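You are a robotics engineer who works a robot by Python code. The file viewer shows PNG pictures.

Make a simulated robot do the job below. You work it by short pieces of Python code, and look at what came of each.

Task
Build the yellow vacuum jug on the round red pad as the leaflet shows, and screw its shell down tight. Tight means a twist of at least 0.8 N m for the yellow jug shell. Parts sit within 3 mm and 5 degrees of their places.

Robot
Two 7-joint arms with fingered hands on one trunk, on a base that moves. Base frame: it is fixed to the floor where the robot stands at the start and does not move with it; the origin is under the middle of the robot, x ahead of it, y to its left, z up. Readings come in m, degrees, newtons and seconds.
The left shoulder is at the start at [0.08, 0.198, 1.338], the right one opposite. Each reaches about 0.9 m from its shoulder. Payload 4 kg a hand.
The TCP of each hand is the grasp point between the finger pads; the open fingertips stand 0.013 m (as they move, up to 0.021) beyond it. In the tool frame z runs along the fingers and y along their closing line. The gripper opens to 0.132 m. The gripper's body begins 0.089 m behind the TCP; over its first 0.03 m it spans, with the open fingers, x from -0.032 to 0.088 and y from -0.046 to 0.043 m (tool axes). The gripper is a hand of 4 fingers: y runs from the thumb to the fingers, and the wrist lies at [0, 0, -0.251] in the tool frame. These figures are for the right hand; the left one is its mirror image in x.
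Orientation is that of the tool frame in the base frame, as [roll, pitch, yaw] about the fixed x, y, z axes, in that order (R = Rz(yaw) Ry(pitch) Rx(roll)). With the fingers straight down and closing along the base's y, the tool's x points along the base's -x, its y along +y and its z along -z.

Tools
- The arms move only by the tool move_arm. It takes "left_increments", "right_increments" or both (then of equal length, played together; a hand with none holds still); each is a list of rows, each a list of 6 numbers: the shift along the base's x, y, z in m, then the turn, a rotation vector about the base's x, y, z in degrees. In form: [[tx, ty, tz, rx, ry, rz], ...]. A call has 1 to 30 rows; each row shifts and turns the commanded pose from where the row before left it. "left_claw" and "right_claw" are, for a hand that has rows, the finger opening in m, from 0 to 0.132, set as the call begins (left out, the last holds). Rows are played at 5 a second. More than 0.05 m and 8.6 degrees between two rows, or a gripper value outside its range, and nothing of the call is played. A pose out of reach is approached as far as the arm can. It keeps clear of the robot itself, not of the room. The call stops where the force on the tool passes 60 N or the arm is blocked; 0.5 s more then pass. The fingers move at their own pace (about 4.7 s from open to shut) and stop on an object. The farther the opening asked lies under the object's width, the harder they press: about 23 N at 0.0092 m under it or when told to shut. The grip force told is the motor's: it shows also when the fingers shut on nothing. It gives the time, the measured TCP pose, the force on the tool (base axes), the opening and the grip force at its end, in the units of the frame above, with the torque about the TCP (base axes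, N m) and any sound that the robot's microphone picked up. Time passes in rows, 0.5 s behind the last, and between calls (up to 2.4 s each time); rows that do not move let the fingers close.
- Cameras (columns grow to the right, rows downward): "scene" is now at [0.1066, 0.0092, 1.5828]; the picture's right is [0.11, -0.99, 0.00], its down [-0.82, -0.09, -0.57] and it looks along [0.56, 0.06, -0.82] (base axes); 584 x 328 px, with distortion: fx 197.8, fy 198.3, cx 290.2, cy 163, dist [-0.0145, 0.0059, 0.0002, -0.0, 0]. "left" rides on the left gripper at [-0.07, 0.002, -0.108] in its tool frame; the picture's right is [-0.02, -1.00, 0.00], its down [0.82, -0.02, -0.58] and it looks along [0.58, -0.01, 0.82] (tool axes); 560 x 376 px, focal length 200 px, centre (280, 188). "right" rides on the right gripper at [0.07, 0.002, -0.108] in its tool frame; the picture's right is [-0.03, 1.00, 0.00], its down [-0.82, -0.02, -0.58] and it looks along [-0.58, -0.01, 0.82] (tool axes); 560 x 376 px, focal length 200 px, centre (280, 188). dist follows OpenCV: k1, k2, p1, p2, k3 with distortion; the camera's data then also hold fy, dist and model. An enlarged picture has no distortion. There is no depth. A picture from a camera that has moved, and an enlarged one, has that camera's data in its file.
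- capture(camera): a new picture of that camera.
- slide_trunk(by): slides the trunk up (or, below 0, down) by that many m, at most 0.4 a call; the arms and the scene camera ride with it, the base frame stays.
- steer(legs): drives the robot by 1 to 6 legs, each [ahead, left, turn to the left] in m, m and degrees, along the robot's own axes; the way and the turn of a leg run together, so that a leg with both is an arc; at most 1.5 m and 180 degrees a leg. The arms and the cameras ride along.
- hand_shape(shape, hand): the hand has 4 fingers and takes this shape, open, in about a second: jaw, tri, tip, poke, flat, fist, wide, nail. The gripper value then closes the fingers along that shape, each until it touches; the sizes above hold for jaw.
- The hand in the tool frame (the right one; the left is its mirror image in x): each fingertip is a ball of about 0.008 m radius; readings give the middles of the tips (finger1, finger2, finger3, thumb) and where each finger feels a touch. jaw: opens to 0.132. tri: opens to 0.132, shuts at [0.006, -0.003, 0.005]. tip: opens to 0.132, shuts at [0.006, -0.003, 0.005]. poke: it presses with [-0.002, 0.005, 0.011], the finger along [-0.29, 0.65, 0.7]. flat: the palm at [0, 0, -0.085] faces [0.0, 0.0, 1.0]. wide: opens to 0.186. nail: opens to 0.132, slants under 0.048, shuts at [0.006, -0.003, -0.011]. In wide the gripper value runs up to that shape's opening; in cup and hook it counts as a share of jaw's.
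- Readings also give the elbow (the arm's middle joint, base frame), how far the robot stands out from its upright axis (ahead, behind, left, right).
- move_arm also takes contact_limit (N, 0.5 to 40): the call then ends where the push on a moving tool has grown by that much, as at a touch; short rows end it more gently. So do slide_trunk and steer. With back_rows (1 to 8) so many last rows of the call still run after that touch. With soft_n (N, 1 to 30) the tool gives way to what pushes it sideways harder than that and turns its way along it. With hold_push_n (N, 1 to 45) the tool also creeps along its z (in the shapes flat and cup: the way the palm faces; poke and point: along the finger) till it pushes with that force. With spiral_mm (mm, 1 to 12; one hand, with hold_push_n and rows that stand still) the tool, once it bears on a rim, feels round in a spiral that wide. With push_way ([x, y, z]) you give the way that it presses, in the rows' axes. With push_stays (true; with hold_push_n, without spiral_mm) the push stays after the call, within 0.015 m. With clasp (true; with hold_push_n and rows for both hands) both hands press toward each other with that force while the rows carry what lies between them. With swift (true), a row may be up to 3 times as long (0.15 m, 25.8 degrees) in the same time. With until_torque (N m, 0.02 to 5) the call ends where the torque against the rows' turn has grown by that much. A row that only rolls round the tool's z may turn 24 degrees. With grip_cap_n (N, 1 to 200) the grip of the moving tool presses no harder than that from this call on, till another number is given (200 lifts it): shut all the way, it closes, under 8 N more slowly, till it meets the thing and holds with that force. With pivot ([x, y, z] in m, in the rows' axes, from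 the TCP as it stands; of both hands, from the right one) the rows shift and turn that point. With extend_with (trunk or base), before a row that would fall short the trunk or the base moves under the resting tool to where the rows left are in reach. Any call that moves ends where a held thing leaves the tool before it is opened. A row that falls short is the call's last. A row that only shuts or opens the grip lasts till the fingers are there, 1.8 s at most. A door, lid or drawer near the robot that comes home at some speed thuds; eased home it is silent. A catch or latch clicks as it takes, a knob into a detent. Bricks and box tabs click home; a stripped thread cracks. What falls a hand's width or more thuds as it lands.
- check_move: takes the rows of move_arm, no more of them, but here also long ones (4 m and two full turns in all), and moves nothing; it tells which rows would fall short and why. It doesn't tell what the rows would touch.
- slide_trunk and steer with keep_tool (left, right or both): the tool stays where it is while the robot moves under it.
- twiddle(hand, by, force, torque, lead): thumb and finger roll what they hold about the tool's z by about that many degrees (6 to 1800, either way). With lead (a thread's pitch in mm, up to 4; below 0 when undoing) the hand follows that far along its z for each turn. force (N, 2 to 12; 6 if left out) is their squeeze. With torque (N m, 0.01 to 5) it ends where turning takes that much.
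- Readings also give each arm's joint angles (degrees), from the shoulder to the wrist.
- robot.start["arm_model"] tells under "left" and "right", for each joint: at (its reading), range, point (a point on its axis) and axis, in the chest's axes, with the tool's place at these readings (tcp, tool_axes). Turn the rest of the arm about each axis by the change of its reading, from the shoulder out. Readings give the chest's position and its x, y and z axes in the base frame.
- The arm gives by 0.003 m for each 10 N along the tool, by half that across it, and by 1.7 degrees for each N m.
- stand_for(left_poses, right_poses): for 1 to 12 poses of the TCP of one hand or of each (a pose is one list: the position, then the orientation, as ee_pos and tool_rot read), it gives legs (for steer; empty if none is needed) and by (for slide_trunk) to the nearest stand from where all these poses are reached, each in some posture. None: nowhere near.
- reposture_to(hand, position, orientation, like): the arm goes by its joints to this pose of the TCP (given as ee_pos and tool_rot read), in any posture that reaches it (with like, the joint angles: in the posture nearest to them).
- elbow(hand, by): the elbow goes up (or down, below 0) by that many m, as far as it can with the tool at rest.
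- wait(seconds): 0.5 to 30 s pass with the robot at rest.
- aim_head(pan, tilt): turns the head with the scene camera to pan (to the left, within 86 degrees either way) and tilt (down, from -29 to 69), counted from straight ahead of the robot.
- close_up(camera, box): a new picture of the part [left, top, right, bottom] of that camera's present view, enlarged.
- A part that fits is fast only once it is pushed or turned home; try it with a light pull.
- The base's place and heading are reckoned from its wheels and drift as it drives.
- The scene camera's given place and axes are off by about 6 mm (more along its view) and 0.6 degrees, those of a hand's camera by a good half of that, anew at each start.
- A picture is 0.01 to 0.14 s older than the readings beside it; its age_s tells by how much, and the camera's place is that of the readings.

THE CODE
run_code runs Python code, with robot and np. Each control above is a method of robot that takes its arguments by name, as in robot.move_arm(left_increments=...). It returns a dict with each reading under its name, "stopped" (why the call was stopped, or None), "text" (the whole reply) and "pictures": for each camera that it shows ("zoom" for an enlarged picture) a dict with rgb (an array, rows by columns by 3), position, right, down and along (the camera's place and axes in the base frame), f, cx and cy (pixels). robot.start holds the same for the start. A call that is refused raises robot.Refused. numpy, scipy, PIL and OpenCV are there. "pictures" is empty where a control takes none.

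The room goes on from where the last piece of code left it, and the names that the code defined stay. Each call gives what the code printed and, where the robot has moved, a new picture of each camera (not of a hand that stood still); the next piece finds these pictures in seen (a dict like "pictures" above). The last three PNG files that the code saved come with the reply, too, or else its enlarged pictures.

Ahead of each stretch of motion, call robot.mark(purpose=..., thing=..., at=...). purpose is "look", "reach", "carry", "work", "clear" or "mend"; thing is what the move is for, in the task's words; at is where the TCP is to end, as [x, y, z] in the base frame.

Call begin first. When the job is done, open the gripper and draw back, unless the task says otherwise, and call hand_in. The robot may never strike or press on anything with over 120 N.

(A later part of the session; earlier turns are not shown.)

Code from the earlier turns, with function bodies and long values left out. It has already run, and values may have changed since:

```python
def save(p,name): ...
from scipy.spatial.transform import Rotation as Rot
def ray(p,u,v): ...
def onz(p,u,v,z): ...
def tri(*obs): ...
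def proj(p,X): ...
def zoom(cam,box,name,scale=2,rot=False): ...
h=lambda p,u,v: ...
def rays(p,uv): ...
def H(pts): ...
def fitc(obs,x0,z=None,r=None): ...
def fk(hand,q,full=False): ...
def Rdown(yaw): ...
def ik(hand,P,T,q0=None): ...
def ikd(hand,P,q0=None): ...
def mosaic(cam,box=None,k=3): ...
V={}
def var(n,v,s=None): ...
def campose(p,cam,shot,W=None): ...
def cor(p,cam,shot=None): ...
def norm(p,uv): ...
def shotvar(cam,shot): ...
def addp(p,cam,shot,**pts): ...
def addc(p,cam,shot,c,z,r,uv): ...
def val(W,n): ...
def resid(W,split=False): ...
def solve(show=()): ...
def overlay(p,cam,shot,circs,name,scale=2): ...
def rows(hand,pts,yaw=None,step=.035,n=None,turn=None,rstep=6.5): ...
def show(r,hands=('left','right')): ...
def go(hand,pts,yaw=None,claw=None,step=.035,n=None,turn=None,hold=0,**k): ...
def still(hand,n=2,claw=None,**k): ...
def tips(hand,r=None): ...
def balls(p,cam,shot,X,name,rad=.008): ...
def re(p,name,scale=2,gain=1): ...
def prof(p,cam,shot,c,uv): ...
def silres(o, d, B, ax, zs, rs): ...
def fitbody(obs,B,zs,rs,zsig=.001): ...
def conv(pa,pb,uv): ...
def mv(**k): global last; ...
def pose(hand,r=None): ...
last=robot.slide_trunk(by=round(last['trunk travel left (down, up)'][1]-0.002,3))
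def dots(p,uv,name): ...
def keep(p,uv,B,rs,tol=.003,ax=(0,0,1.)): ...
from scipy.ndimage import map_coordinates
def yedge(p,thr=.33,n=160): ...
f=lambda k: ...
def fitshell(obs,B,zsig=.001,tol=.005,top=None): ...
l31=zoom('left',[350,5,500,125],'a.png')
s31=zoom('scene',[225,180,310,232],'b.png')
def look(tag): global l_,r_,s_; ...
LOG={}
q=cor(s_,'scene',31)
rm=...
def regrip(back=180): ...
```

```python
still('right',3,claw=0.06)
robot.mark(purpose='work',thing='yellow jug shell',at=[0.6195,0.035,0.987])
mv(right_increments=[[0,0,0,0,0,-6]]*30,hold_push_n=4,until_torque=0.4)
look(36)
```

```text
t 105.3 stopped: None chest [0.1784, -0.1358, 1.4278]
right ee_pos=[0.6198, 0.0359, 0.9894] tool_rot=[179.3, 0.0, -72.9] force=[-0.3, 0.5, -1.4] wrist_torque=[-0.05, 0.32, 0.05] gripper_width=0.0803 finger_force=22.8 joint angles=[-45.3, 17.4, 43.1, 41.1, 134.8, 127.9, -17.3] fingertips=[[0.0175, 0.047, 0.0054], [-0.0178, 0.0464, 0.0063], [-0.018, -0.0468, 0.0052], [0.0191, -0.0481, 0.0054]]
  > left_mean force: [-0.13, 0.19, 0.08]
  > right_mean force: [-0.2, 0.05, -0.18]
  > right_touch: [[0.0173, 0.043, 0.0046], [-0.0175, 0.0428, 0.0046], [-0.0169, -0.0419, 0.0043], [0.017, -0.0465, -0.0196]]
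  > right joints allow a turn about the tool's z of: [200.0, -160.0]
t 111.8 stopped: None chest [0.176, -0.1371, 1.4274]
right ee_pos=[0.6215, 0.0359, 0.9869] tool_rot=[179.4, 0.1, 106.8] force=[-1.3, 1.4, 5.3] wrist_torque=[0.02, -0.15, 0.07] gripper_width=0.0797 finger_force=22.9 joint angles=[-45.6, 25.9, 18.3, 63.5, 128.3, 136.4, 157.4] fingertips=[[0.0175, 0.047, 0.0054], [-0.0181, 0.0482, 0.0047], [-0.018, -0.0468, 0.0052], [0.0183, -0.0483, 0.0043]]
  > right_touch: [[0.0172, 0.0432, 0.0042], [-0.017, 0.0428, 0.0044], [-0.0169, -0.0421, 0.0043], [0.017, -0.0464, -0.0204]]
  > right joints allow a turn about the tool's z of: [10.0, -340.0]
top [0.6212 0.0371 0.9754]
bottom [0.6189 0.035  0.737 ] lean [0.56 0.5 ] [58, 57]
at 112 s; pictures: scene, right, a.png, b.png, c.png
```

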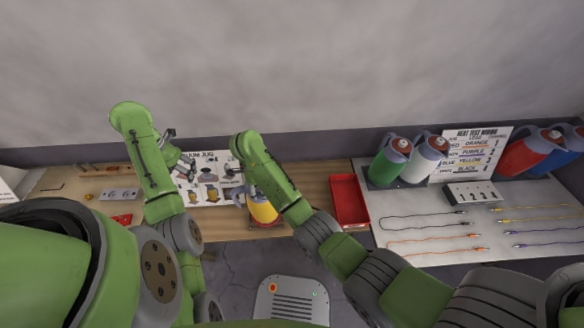

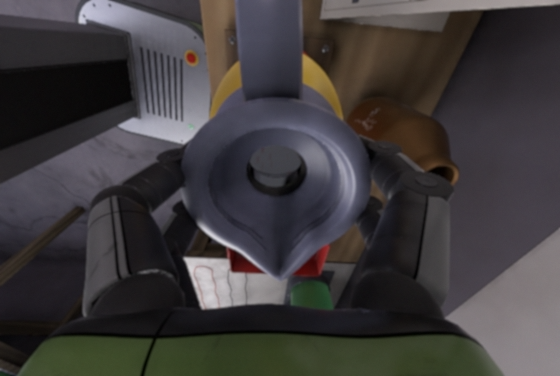

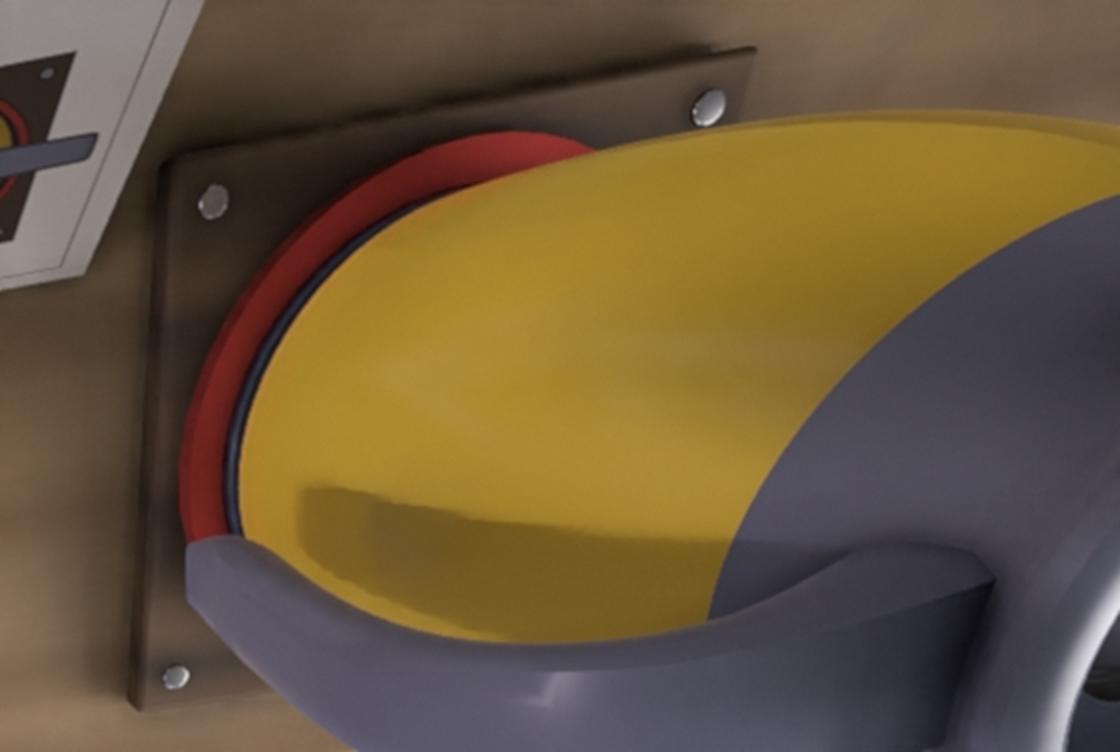

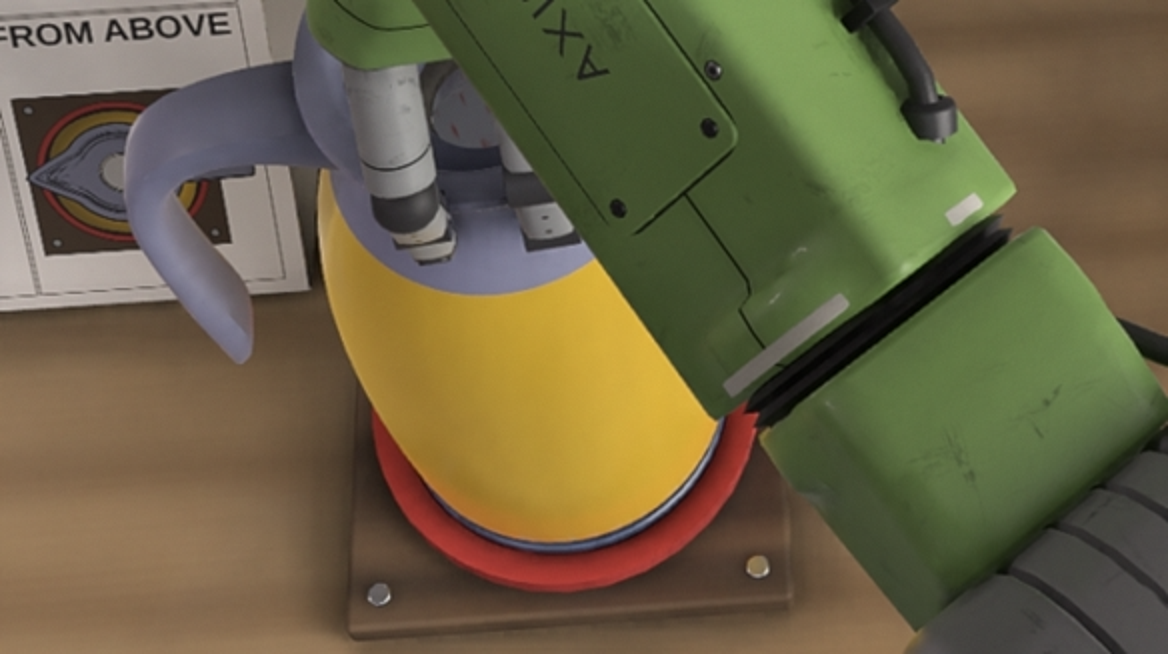

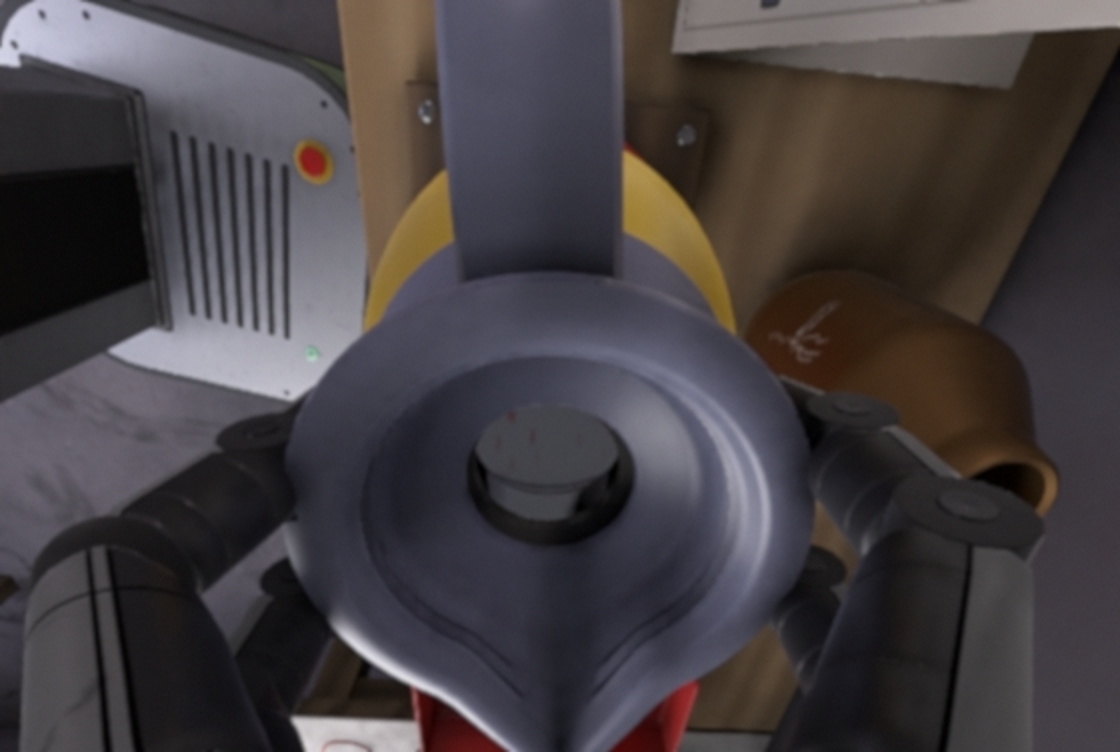

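```python
def gap(p,cam,az):
    # height of the yellow edge over the red/blue edge, along the jug's wall at these azimuths
    q=cor(p,cam,None);im=np.asarray(p['rgb']).astype(float);zs=np.arange(.712,.765,.0002);out=[]
    for a0 in az:
        pr_=0
        for a in np.radians(a0+np.linspace(-5,5,11)):
            uv=proj(q,np.c_[V['base'][0]+.0638*np.cos(a)+0*zs,V['base'][1]+.0638*np.sin(a)+0*zs,zs])
            pr_=pr_+np.stack([map_coordinates(im[...,j],uv[:,::-1].T,order=3) for j in range(3)],1)/11
        Y=pr_[:,1]-pr_[:,2];Rr=pr_[:,0]-pr_[:,1]
        zy=zs[np.argmax(Y>.5*(Y[-15:].mean()+Y.min()))];zr=zs[np.argmax(Rr<.35*Rr[:10].mean())]
        out.append(round((zy-zr)*1000,1))
    return out
print(31,gap(l31,'left',[40,55,70]),gap(s31,'scene',[215,230]))
for k,(r,l,s,rr,x) in LOG.items(): print(k,gap(l,'left',[40,55,70]),gap(s,'scene',[215,230]))
z=zoom('left',[358,40,418,110],'a.png');z=zoom('right',[220,125,330,205],'b.png')
```

```text
31 [np.float64(29.6), np.float64(31.2), np.float64(32.6)] [np.float64(33.4), np.float64(32.2)]
32 [np.float64(16.0), np.float64(17.4), np.float64(18.0)] [np.float64(19.6), np.float64(19.2)]
33 [np.float64(15.4), np.float64(16.4), np.float64(16.6)] [np.float64(18.4), np.float64(18.2)]
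34 [np.float64(12.8), np.float64(14.2), np.float64(15.0)] [np.float64(17.4), np.float64(16.8)]
36 [np.float64(11.8), np.float64(12.4), np.float64(12.8)] [np.float64(15.8), np.float64(16.0)]
at 112 s; pictures: a.png, b.png
```

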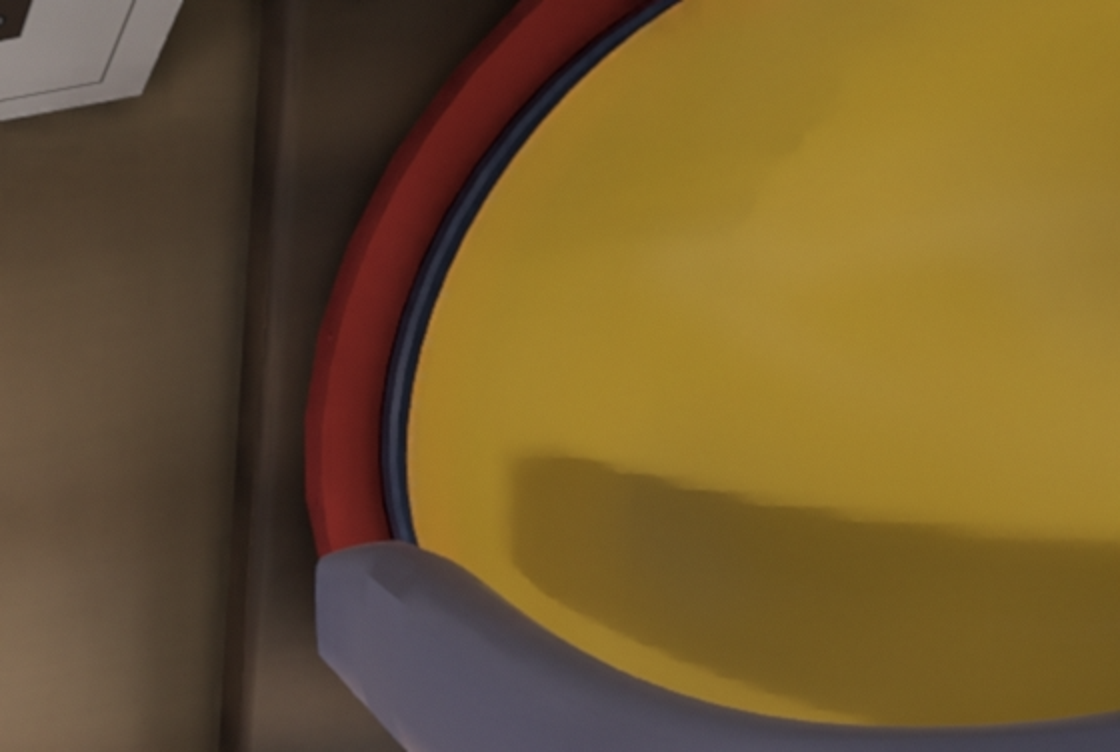

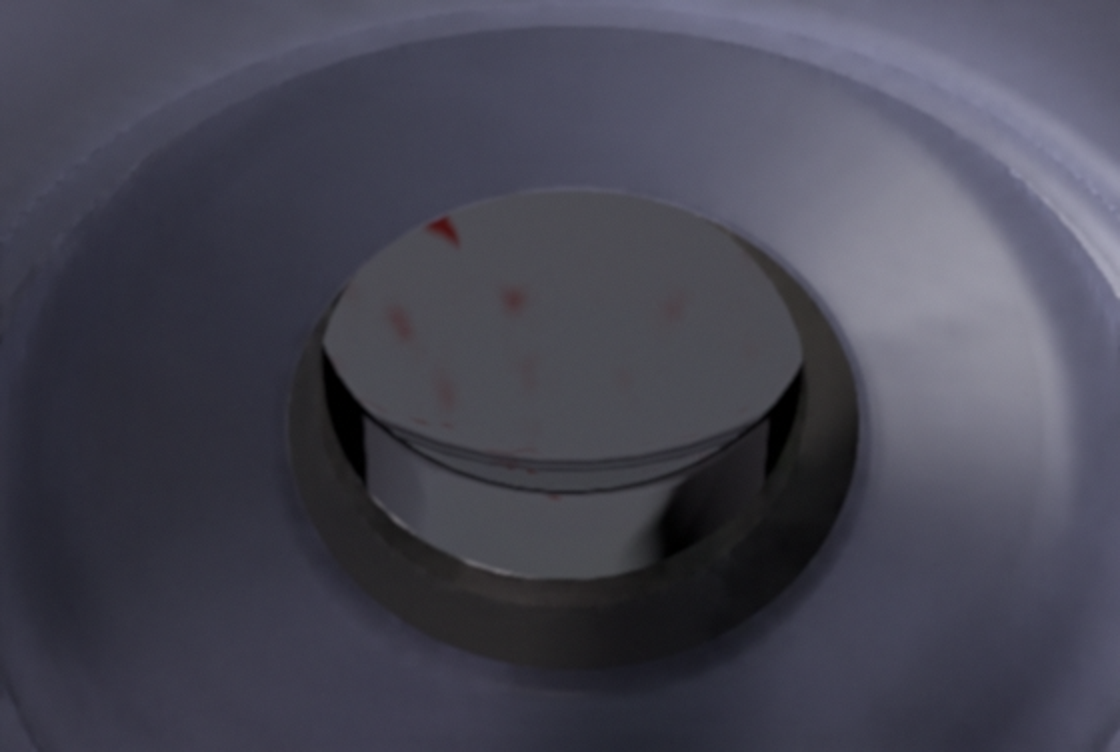

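```python
def stroke(tag,cap=15):
    still('right',3,claw=0.06,grip_cap_n=cap)
    P,_=pose('right');robot.mark(purpose='work',thing='yellow jug shell',at=[0.6195,0.035,P[2]-.002])
    mv(right_increments=[[0,0,0,0,0,-6]]*30,hold_push_n=3,until_torque=0.3)
    peek(tag)
def peek(tag):
    l=zoom('left',[350,5,500,125],'a.png');s=zoom('scene',[225,180,310,232],'b.png');r=zoom('right',[110,0,450,270],'c.png')
    LOG[tag]=(last,l,s,r,None);print('gap',np.array(gap(l,'left',[40,55,70])),np.array(gap(s,'scene',[215,230])))
if regrip(): stroke(37)
```

```text
t 114.8 stopped: None chest [0.1785, -0.1368, 1.4267]
right ee_pos=[0.62, 0.036, 0.9847] tool_rot=[-179.9, 0.0, 106.9] force=[-0.3, -0.1, -0.2] wrist_torque=[-0.01, 0.02, 0.0] gripper_width=0.1242 finger_force=0.0 joint angles=[-45.5, 26.2, 18.1, 63.0, 128.5, 136.7, 157.2] fingertips=[[0.0183, 0.0694, 0.0045], [-0.0185, 0.0689, 0.0051], [-0.0178, -0.0705, 0.0041], [0.019, -0.0698, 0.0052]]
  > left_mean force: [-0.07, -0.09, 0.05]
  > right_mean force: [-0.43, 0.31, 0.03]
  > right joints allow a turn about the tool's z of: [10.0, -340.0]
t 118.2 stopped: None chest [0.1769, -0.1364, 1.4309]
right ee_pos=[0.6193, 0.0338, 0.984] tool_rot=[179.5, -0.1, -73.2] force=[0.6, -0.5, 0.6] wrist_torque=[0.02, 0.01, -0.02] gripper_width=0.1242 finger_force=0.0 joint angles=[-45.3, 16.2, 45.0, 38.6, 136.7, 124.6, -15.0] fingertips=[[0.0183, 0.0694, 0.0045], [-0.0185, 0.0689, 0.0051], [-0.0178, -0.0705, 0.0041], [0.019, -0.0698, 0.0052]]
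  > right joints allow a turn about the tool's z of: [190.0, -160.0]
t 120.7 stopped: None chest [0.1772, -0.1361, 1.4309]
right ee_pos=[0.6194, 0.0344, 0.983] tool_rot=[179.3, 0.1, -73.0] force=[-1.2, 0.4, -1.8] wrist_torque=[0.05, 0.15, 0.04] gripper_width=0.0789 finger_force=14.6 joint angles=[-45.3, 16.2, 45.1, 38.5, 136.7, 124.6, -15.1] fingertips=[[0.0184, 0.0462, 0.0055], [-0.0182, 0.0469, 0.0051], [-0.0183, -0.0468, 0.0053], [0.019, -0.0482, 0.0051]]
  > left_mean force: [0.08, 0.0, -0.01]
  > right_mean force: [-0.11, 0.12, -0.07]
  > right_touch: [[0.0166, 0.0411, 0.0036], [-0.0161, 0.0419, 0.0035], [-0.0171, -0.0425, 0.005], [0.018, -0.0452, -0.0201]]
  > right joints allow a turn about the tool's z of: [190.0, -160.0]
t 127.2 stopped: None chest [0.1777, -0.1353, 1.4316]
right ee_pos=[0.6187, 0.0369, 0.9819] tool_rot=[179.5, -0.3, 107.1] force=[0.4, 2.1, 4.0] wrist_torque=[0.07, -0.29, 0.13] gripper_width=0.0788 finger_force=15.0 joint angles=[-45.5, 24.0, 20.8, 61.5, 130.6, 133.5, 159.2] fingertips=[[0.0184, 0.0462, 0.0055], [-0.0182, 0.0469, 0.0051], [-0.0183, -0.0468, 0.0053], [0.019, -0.0482, 0.0051]]
  > right_touch: [[0.0172, 0.0409, 0.004], [-0.0176, 0.0416, 0.0034], [-0.017, -0.0414, 0.0046], [0.017, -0.0463, -0.0195]]
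  > right joints allow a turn about the tool's z of: [10.0, -340.0]
gap [11.  11.6 12. ] [13.  13.4]
at 127 s; pictures: scene, right, a.png, b.png, c.png
```

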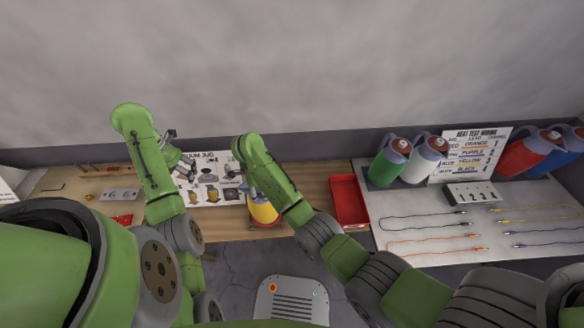

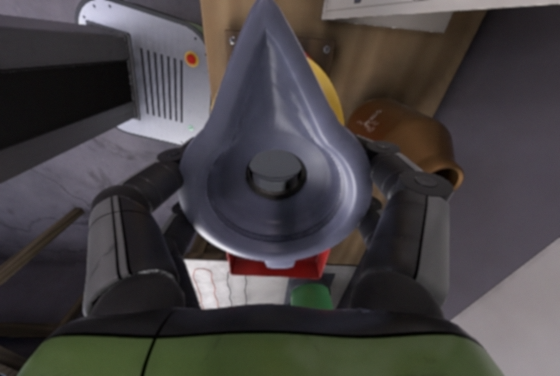

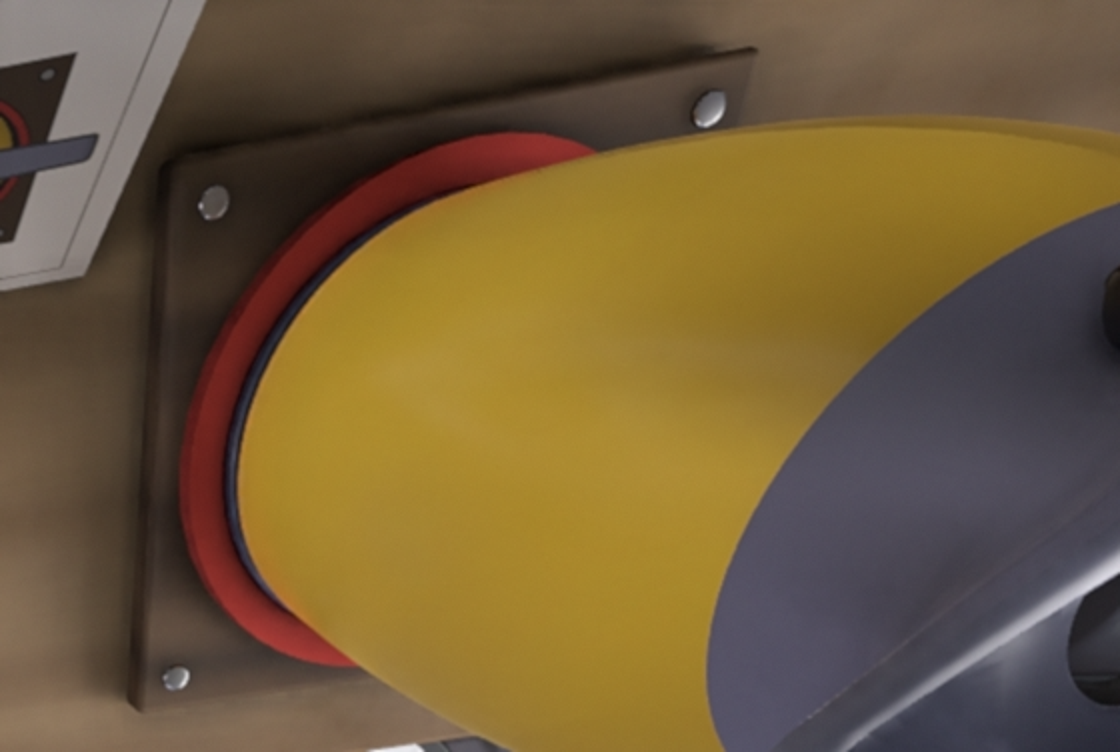

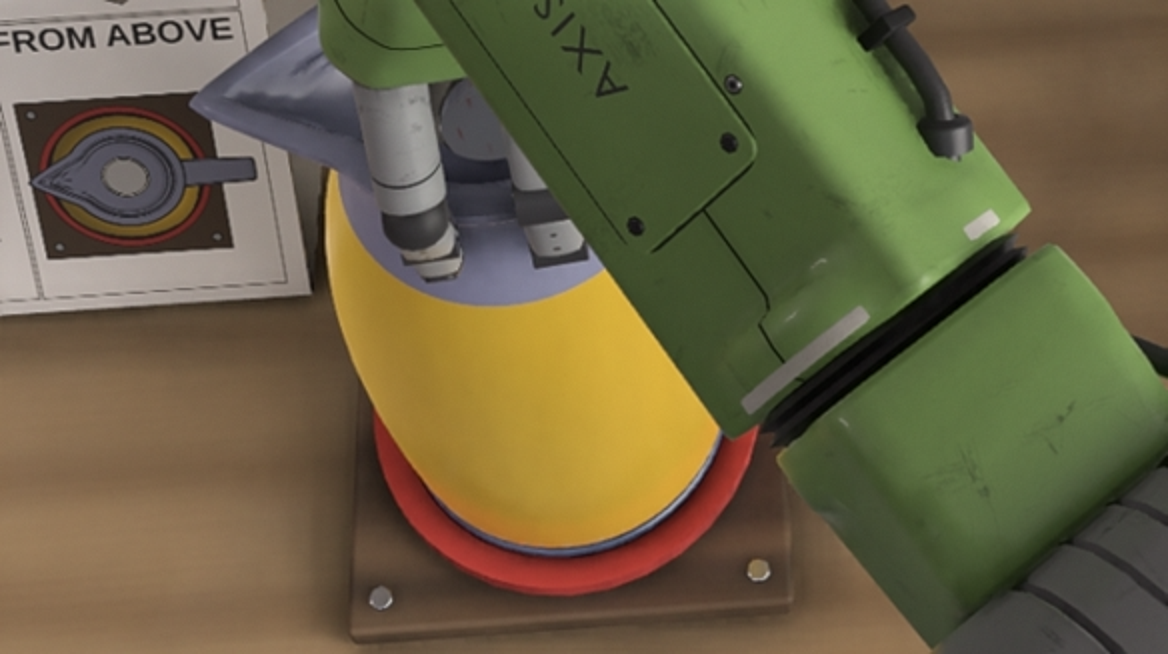

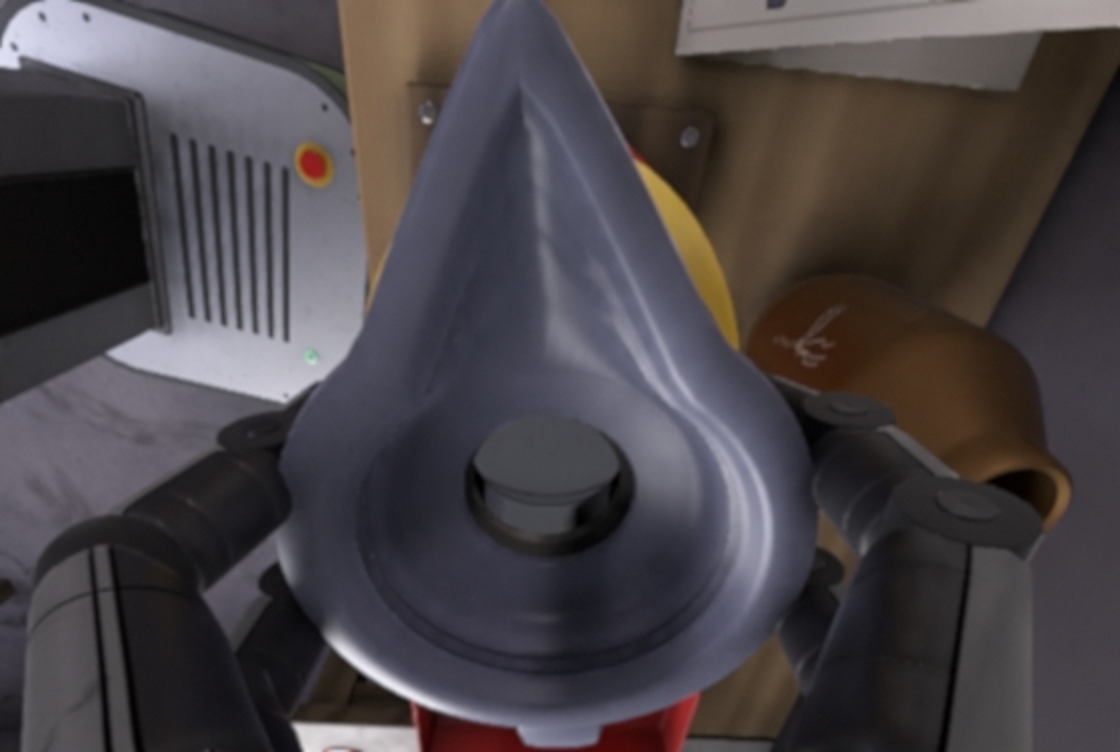

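```python
def regrip(z,back=180):
    P,Rc=pose('right');yaw=Rc.as_euler('xyz',degrees=True)[2]
    robot.mark(purpose='reach',thing='yellow jug shell',at=[*V['base'],z])
    still('right',2,claw=0.124)
    P1,Rc=pose('right');rv=np.degrees((Rot.from_matrix(Rdown(yaw))*Rc.inv()).as_rotvec());d=V['base']-P1[:2];up=z+.042-P1[2]
    R_=[[d[0]/2,d[1]/2,.012,*(rv/2)],[d[0]/2,d[1]/2,up-.024,*(rv/2)],[0,0,.012,0,0,6]]
    n=int(np.ceil((back-12)/22));R_+=[[0,0,0,0,0,(back-12)/n]]*n
    R_+=[[0,0,-.004,0,0,6],[0,0,-.012,0,0,0],[0,0,-.017,0,0,0],[0,0,-.009,0,0,0]]
    mv(right_increments=R_)
    return not last['stopped'] and np.linalg.norm(last['right_force'])<3
if regrip(0.988): stroke(38)
```

```text
t 129.7 stopped: None chest [0.178, -0.1358, 1.4316]
right ee_pos=[0.6194, 0.0353, 0.9777] tool_rot=[-179.9, 0.0, 107.0] force=[-0.6, -0.5, 0.2] wrist_torque=[-0.03, -0.03, -0.04] gripper_width=0.1231 finger_force=0.1 joint angles=[-45.4, 24.3, 20.4, 60.9, 130.8, 133.5, 159.2] fingertips=[[0.0182, 0.0707, 0.0051], [-0.0184, 0.07, 0.0056], [-0.0173, -0.0695, 0.0051], [0.0184, -0.0701, 0.0054]]
  > left_mean force: [0.03, 0.1, 0.11]
  > right_mean force: [-0.04, 0.55, 0.83]
  > right joints allow a turn about the tool's z of: [10.0, -340.0]
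t 133.0 stopped: None chest [0.1776, -0.136, 1.4334]
right ee_pos=[0.6192, 0.0357, 0.9896] tool_rot=[179.5, 0.1, -73.0] force=[-0.1, -0.1, 0.6] wrist_torque=[-0.01, 0.02, -0.01] gripper_width=0.1231 finger_force=0.0 joint angles=[-45.4, 16.0, 47.4, 35.9, 137.1, 123.7, -14.6] fingertips=[[0.0182, 0.0707, 0.0051], [-0.0184, 0.07, 0.0056], [-0.0173, -0.0695, 0.0051], [0.0184, -0.0701, 0.0054]]
  > right joints allow a turn about the tool's z of: [190.0, -160.0]
t 134.8 stopped: None chest [0.1778, -0.1358, 1.4334]
right ee_pos=[0.6201, 0.0351, 0.988] tool_rot=[179.2, 0.1, -73.1] force=[-0.2, 0.2, -0.1] wrist_torque=[0.01, 0.19, 0.02] gripper_width=0.0824 finger_force=15.0 joint angles=[-45.3, 16.0, 47.3, 35.8, 137.4, 123.8, -14.7] fingertips=[[0.0185, 0.0478, 0.005], [-0.0179, 0.0494, 0.0052], [-0.0177, -0.0479, 0.0058], [0.0193, -0.049, 0.0048]]
  > left_mean force: [0.05, -0.03, 0.05]
  > right_mean force: [-0.1, 0.14, 0.01]
  > right_touch: [[0.0169, 0.0434, 0.0045], [-0.0168, 0.0445, 0.0035], [-0.0165, -0.0435, 0.0036], [0.0163, -0.0471, -0.0184]]
  > right joints allow a turn about the tool's z of: [190.0, -160.0]
t 141.2 stopped: None chest [0.1782, -0.1356, 1.4319]
right ee_pos=[0.6198, 0.0353, 0.9874] tool_rot=[179.5, -0.1, 107.2] force=[0.3, 1.3, 2.0] wrist_torque=[0.07, -0.3, 0.14] gripper_width=0.0823 finger_force=15.0 joint angles=[-45.6, 23.3, 22.8, 60.2, 130.2, 133.8, 158.8] fingertips=[[0.0185, 0.0478, 0.005], [-0.0179, 0.0494, 0.0052], [-0.0177, -0.0479, 0.0058], [0.0193, -0.049, 0.0048]]
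  > right_touch: [[0.017, 0.0428, 0.0032], [-0.0171, 0.0443, 0.0038], [-0.0173, -0.0434, 0.0037], [0.0169, -0.047, -0.0185]]
  > right joints allow a turn about the tool's z of: [10.0, -340.0]
gap [9.2 9.  9.6] [11.6 11.6]
at 141 s; pictures: scene, right, a.png, b.png, c.png
```

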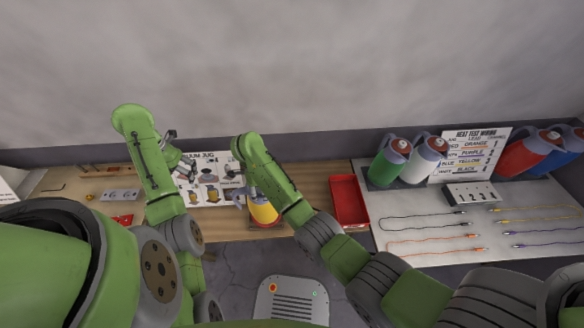

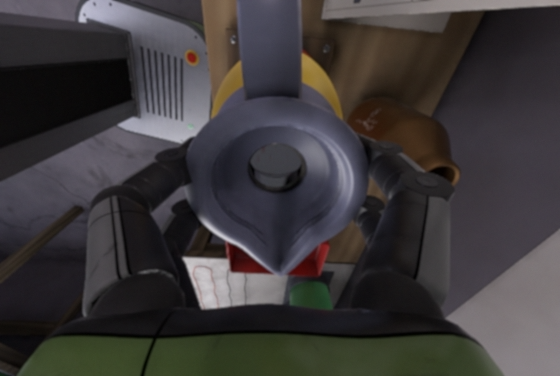

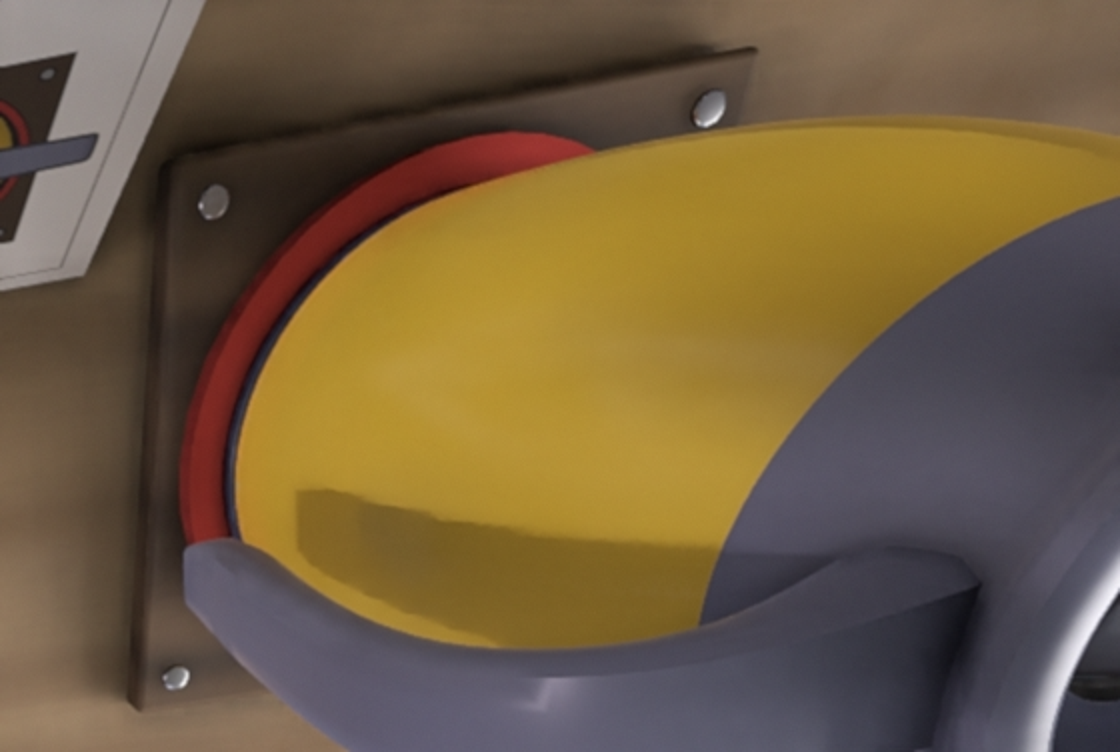

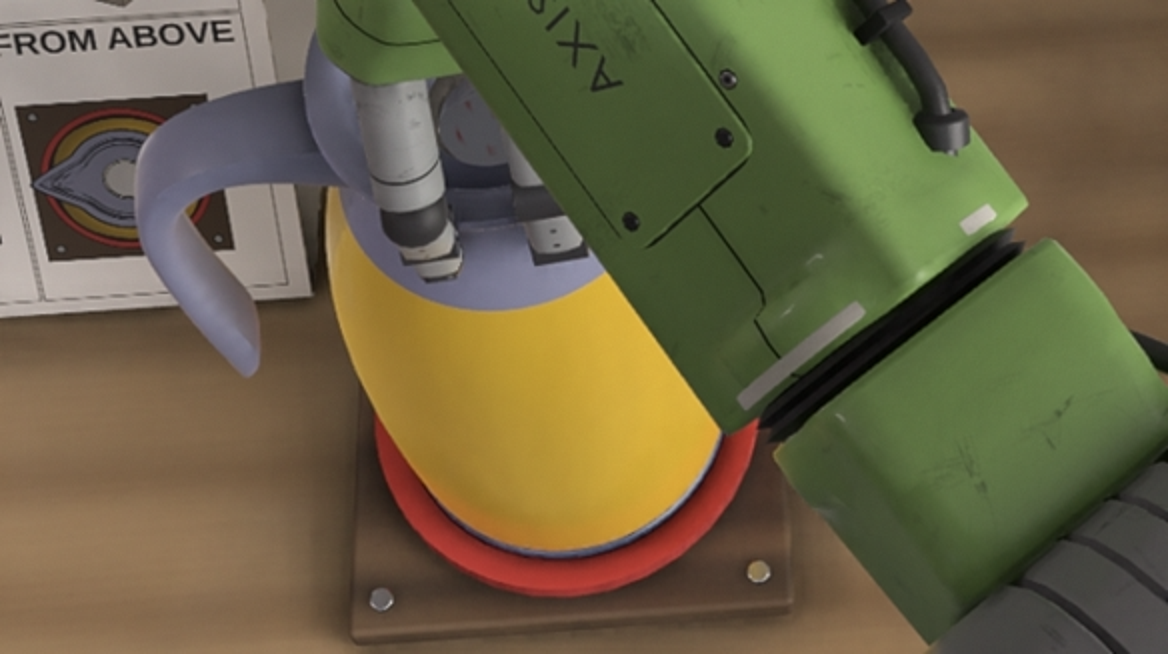

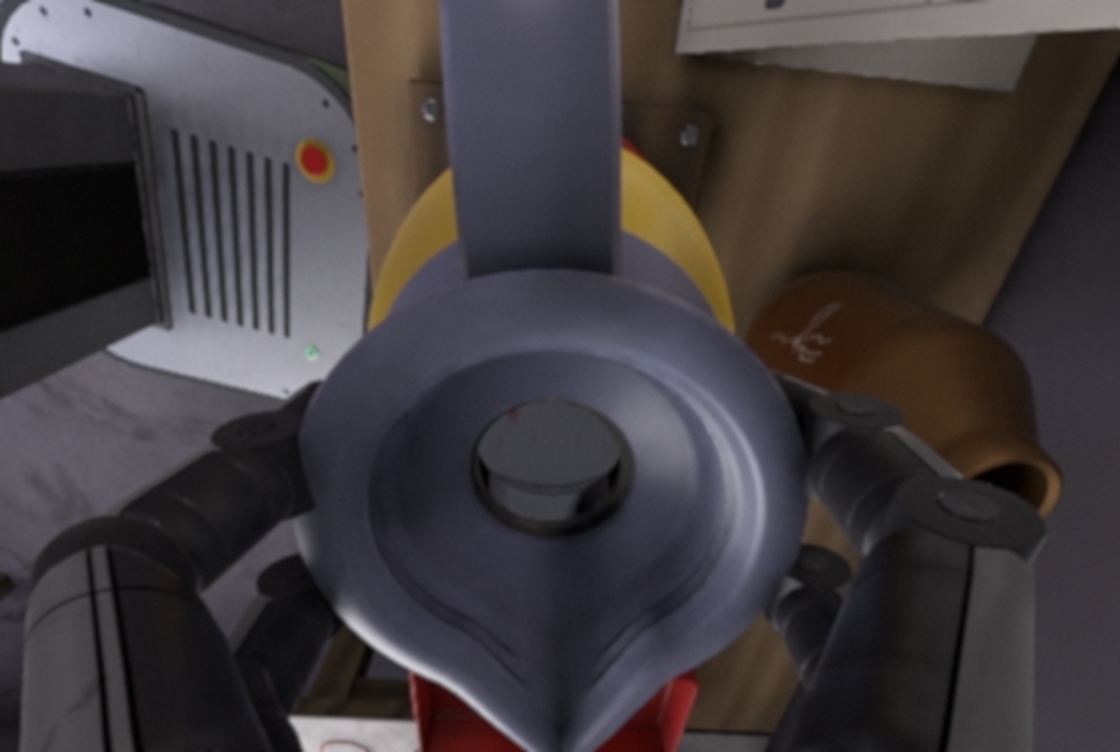

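```python
if regrip(0.9855): stroke(39)
```

```text
t 143.0 stopped: None chest [0.1787, -0.136, 1.4319]
right ee_pos=[0.621, 0.0341, 0.9856] tool_rot=[180.0, 0.2, 107.0] force=[-0.2, 0.5, 0.4] wrist_torque=[-0.01, 0.04, -0.02] gripper_width=0.1246 finger_force=0.1 joint angles=[-45.6, 23.7, 22.5, 59.7, 130.1, 134.0, 159.0] fingertips=[[0.0173, 0.0698, 0.0061], [-0.0175, 0.0703, 0.0051], [-0.0176, -0.0698, 0.0052], [0.0189, -0.0692, 0.0051]]
  > left_mean force: [-0.19, 0.08, 0.05]
  > right_mean force: [-0.12, 0.59, 0.66]
  > right joints allow a turn about the tool's z of: [10.0, -340.0]
t 147.0 stopped: None chest [0.1786, -0.136, 1.4319]
right ee_pos=[0.6182, 0.0362, 0.985] tool_rot=[179.8, -0.1, -73.0] force=[-0.1, 0.3, 0.3] wrist_torque=[0.01, 0.0, 0.02] gripper_width=0.1246 finger_force=0.1 joint angles=[-45.7, 15.4, 48.4, 34.6, 137.9, 122.0, -13.4] fingertips=[[0.0173, 0.0698, 0.0061], [-0.0175, 0.0703, 0.0051], [-0.0176, -0.0698, 0.0052], [0.0189, -0.0692, 0.0051]]
  > right joints allow a turn about the tool's z of: [190.0, -160.0]
t 149.2 stopped: None chest [0.1785, -0.136, 1.4335]
right ee_pos=[0.6182, 0.0353, 0.9836] tool_rot=[179.5, 0.0, -72.8] force=[-1.4, -0.5, -0.3] wrist_torque=[0.02, 0.19, 0.07] gripper_width=0.0819 finger_force=15.0 joint angles=[-45.6, 15.6, 48.2, 34.4, 138.1, 122.0, -13.6] fingertips=[[0.0174, 0.0465, 0.0054], [-0.0174, 0.0466, 0.0049], [-0.0174, -0.0486, 0.0052], [0.0186, -0.0512, 0.0043]]
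  > left_mean force: [-0.03, 0.05, 0.02]
  > right_mean force: [0.22, 0.19, -0.07]
  > right_touch: [[0.0169, 0.0429, 0.0048], [-0.017, 0.0427, 0.0043], [-0.0168, -0.0431, 0.004], [0.0167, -0.0471, -0.0203]]
  > right joints allow a turn about the tool's z of: [190.0, -160.0]
t 155.6 stopped: None chest [0.1787, -0.136, 1.4335]
right ee_pos=[0.6207, 0.0383, 0.9823] tool_rot=[179.4, -0.2, 107.3] force=[2.8, -0.7, 3.2] wrist_torque=[0.01, -0.31, 0.14] gripper_width=0.081 finger_force=15.1 joint angles=[-45.7, 22.7, 23.7, 59.0, 131.5, 132.0, 160.0] fingertips=[[0.0174, 0.0465, 0.0054], [-0.0174, 0.0466, 0.0049], [-0.0179, -0.0467, 0.0053], [0.0193, -0.0499, 0.005]]
  > right_touch: [[0.017, 0.0434, 0.0034], [-0.017, 0.043, 0.0044], [-0.0169, -0.0433, 0.0036], [0.0172, -0.0477, -0.0202]]
  > right joints allow a turn about the tool's z of: [10.0, -340.0]
gap [5.8 6.8 6.8] [9.6 9.6]
at 156 s; pictures: scene, right, a.png, b.png, c.png
```

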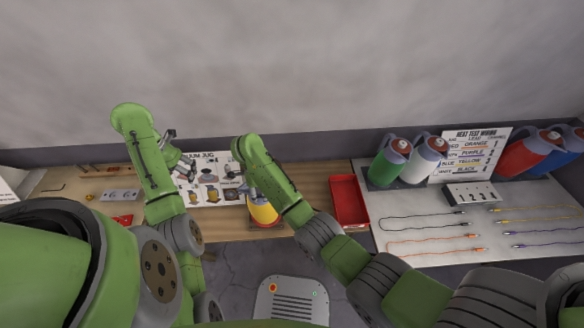

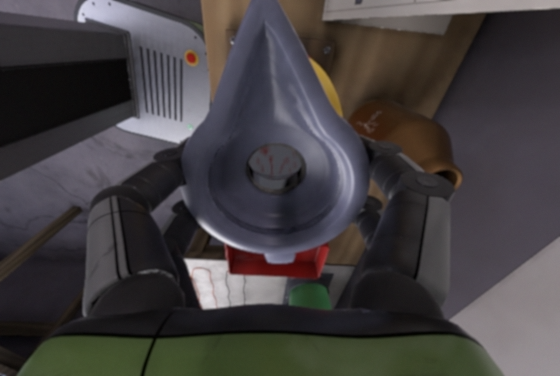

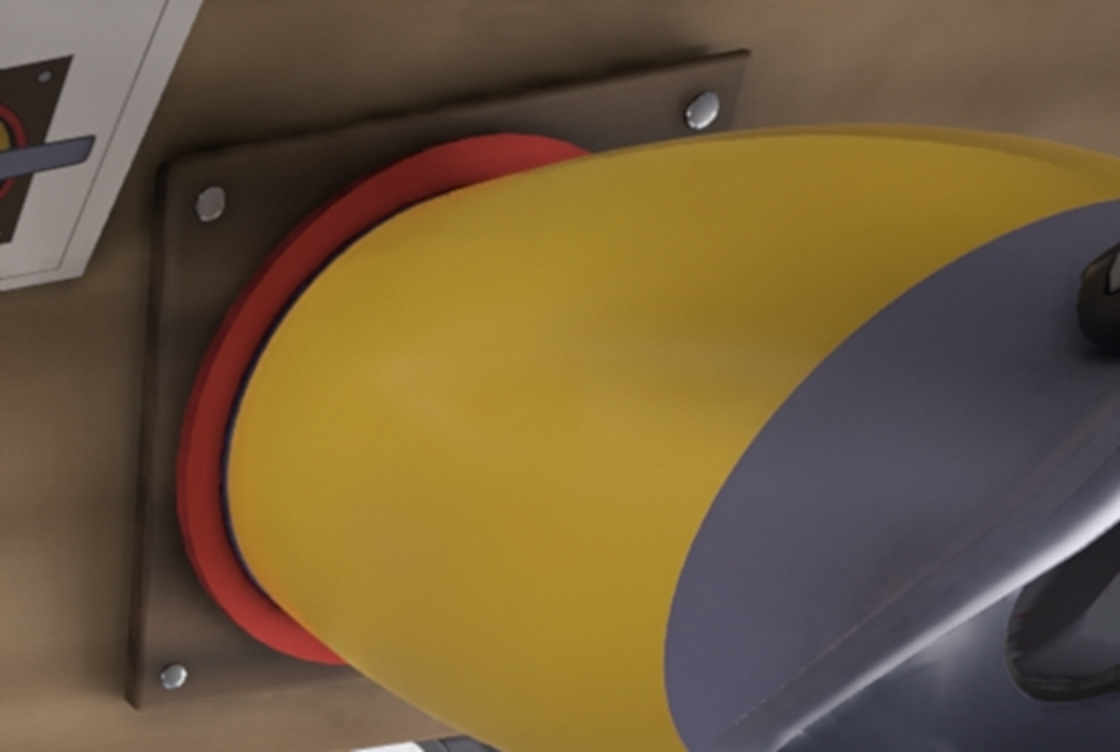

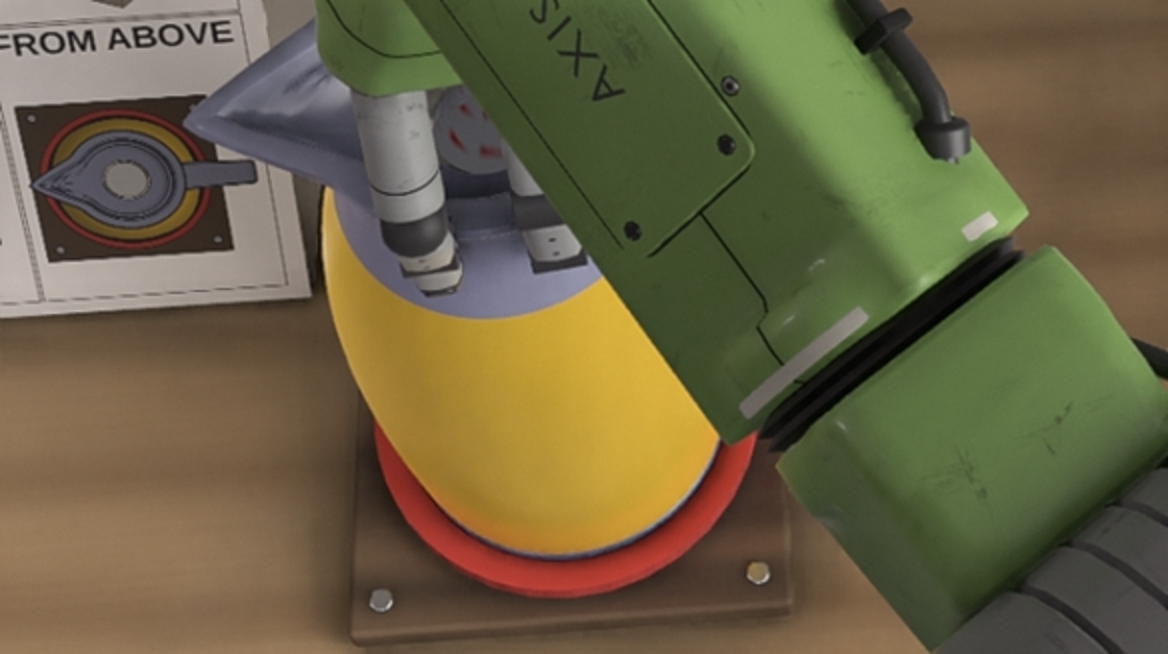

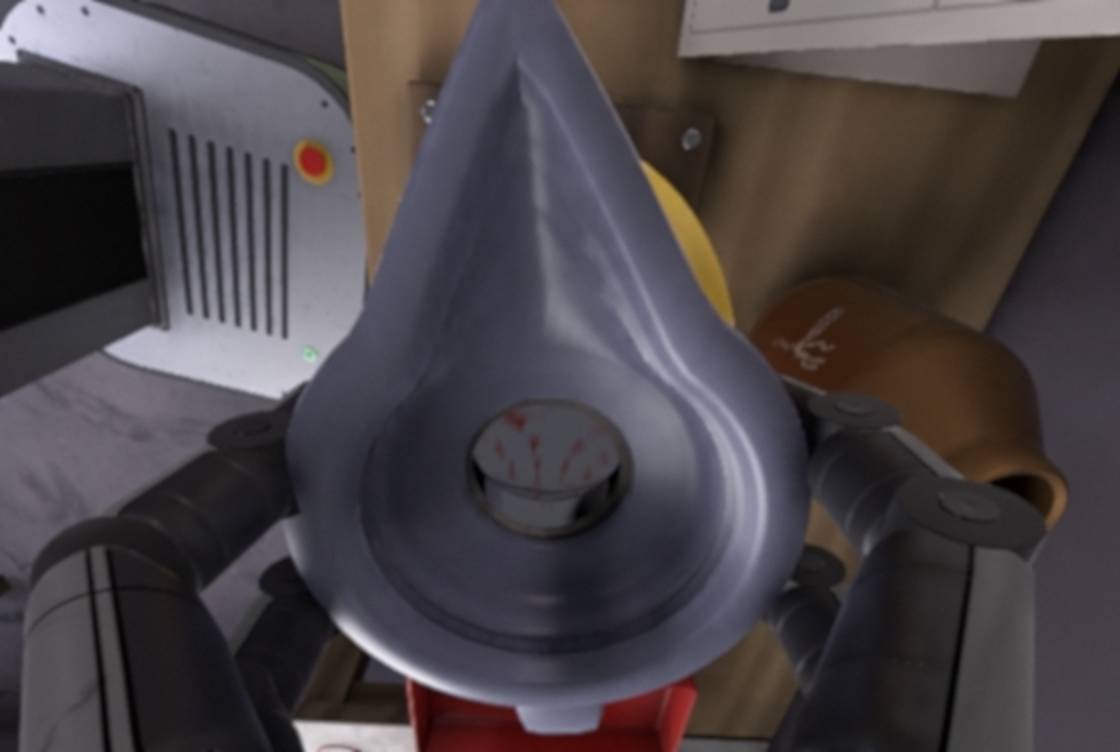

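```python
ok=regrip(0.9845)
r40=zoom('right',[220,125,330,205],'a.png');l40=zoom('left',[358,30,428,120],'b.png');s40=zoom('scene',[245,205,290,232],'c.png')
print('gap',np.array(gap(l40,'left',[40,55,70])),np.array(gap(s40,'scene',[215,230])))
```

```text
t 158.0 stopped: None chest [0.1782, -0.1361, 1.4335]
right ee_pos=[0.6198, 0.0362, 0.9811] tool_rot=[180.0, -0.3, 107.3] force=[-0.4, 1.4, 0.1] wrist_torque=[0.04, 0.01, -0.01] gripper_width=0.123 finger_force=0.1 joint angles=[-45.6, 23.0, 23.4, 58.5, 131.9, 132.0, 160.1] fingertips=[[0.0184, 0.0712, 0.0055], [-0.0177, 0.0701, 0.0053], [-0.0184, -0.0697, 0.0048], [0.0188, -0.0701, 0.005]]
  > left_mean force: [0.2, -0.1, 0.13]
  > right_mean force: [0.63, -0.05, 0.62]
  > right joints allow a turn about the tool's z of: [10.0, -340.0]
t 161.4 stopped: None chest [0.1783, -0.1362, 1.4336]
right ee_pos=[0.6189, 0.0331, 0.9851] tool_rot=[179.5, 0.0, -72.8] force=[-0.4, -0.9, 0.5] wrist_torque=[0.01, 0.01, 0.02] gripper_width=0.123 finger_force=0.1 joint angles=[-45.4, 14.9, 49.6, 33.4, 138.4, 121.6, -13.5] fingertips=[[0.0184, 0.0712, 0.0055], [-0.0177, 0.0701, 0.0053], [-0.0184, -0.0697, 0.0048], [0.0188, -0.0701, 0.005]]
  > right joints allow a turn about the tool's z of: [190.0, -160.0]
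gap [6.4 6.8 7. ] [9.2 9.2]
at 161 s; pictures: scene, right, a.png, b.png, c.png
```

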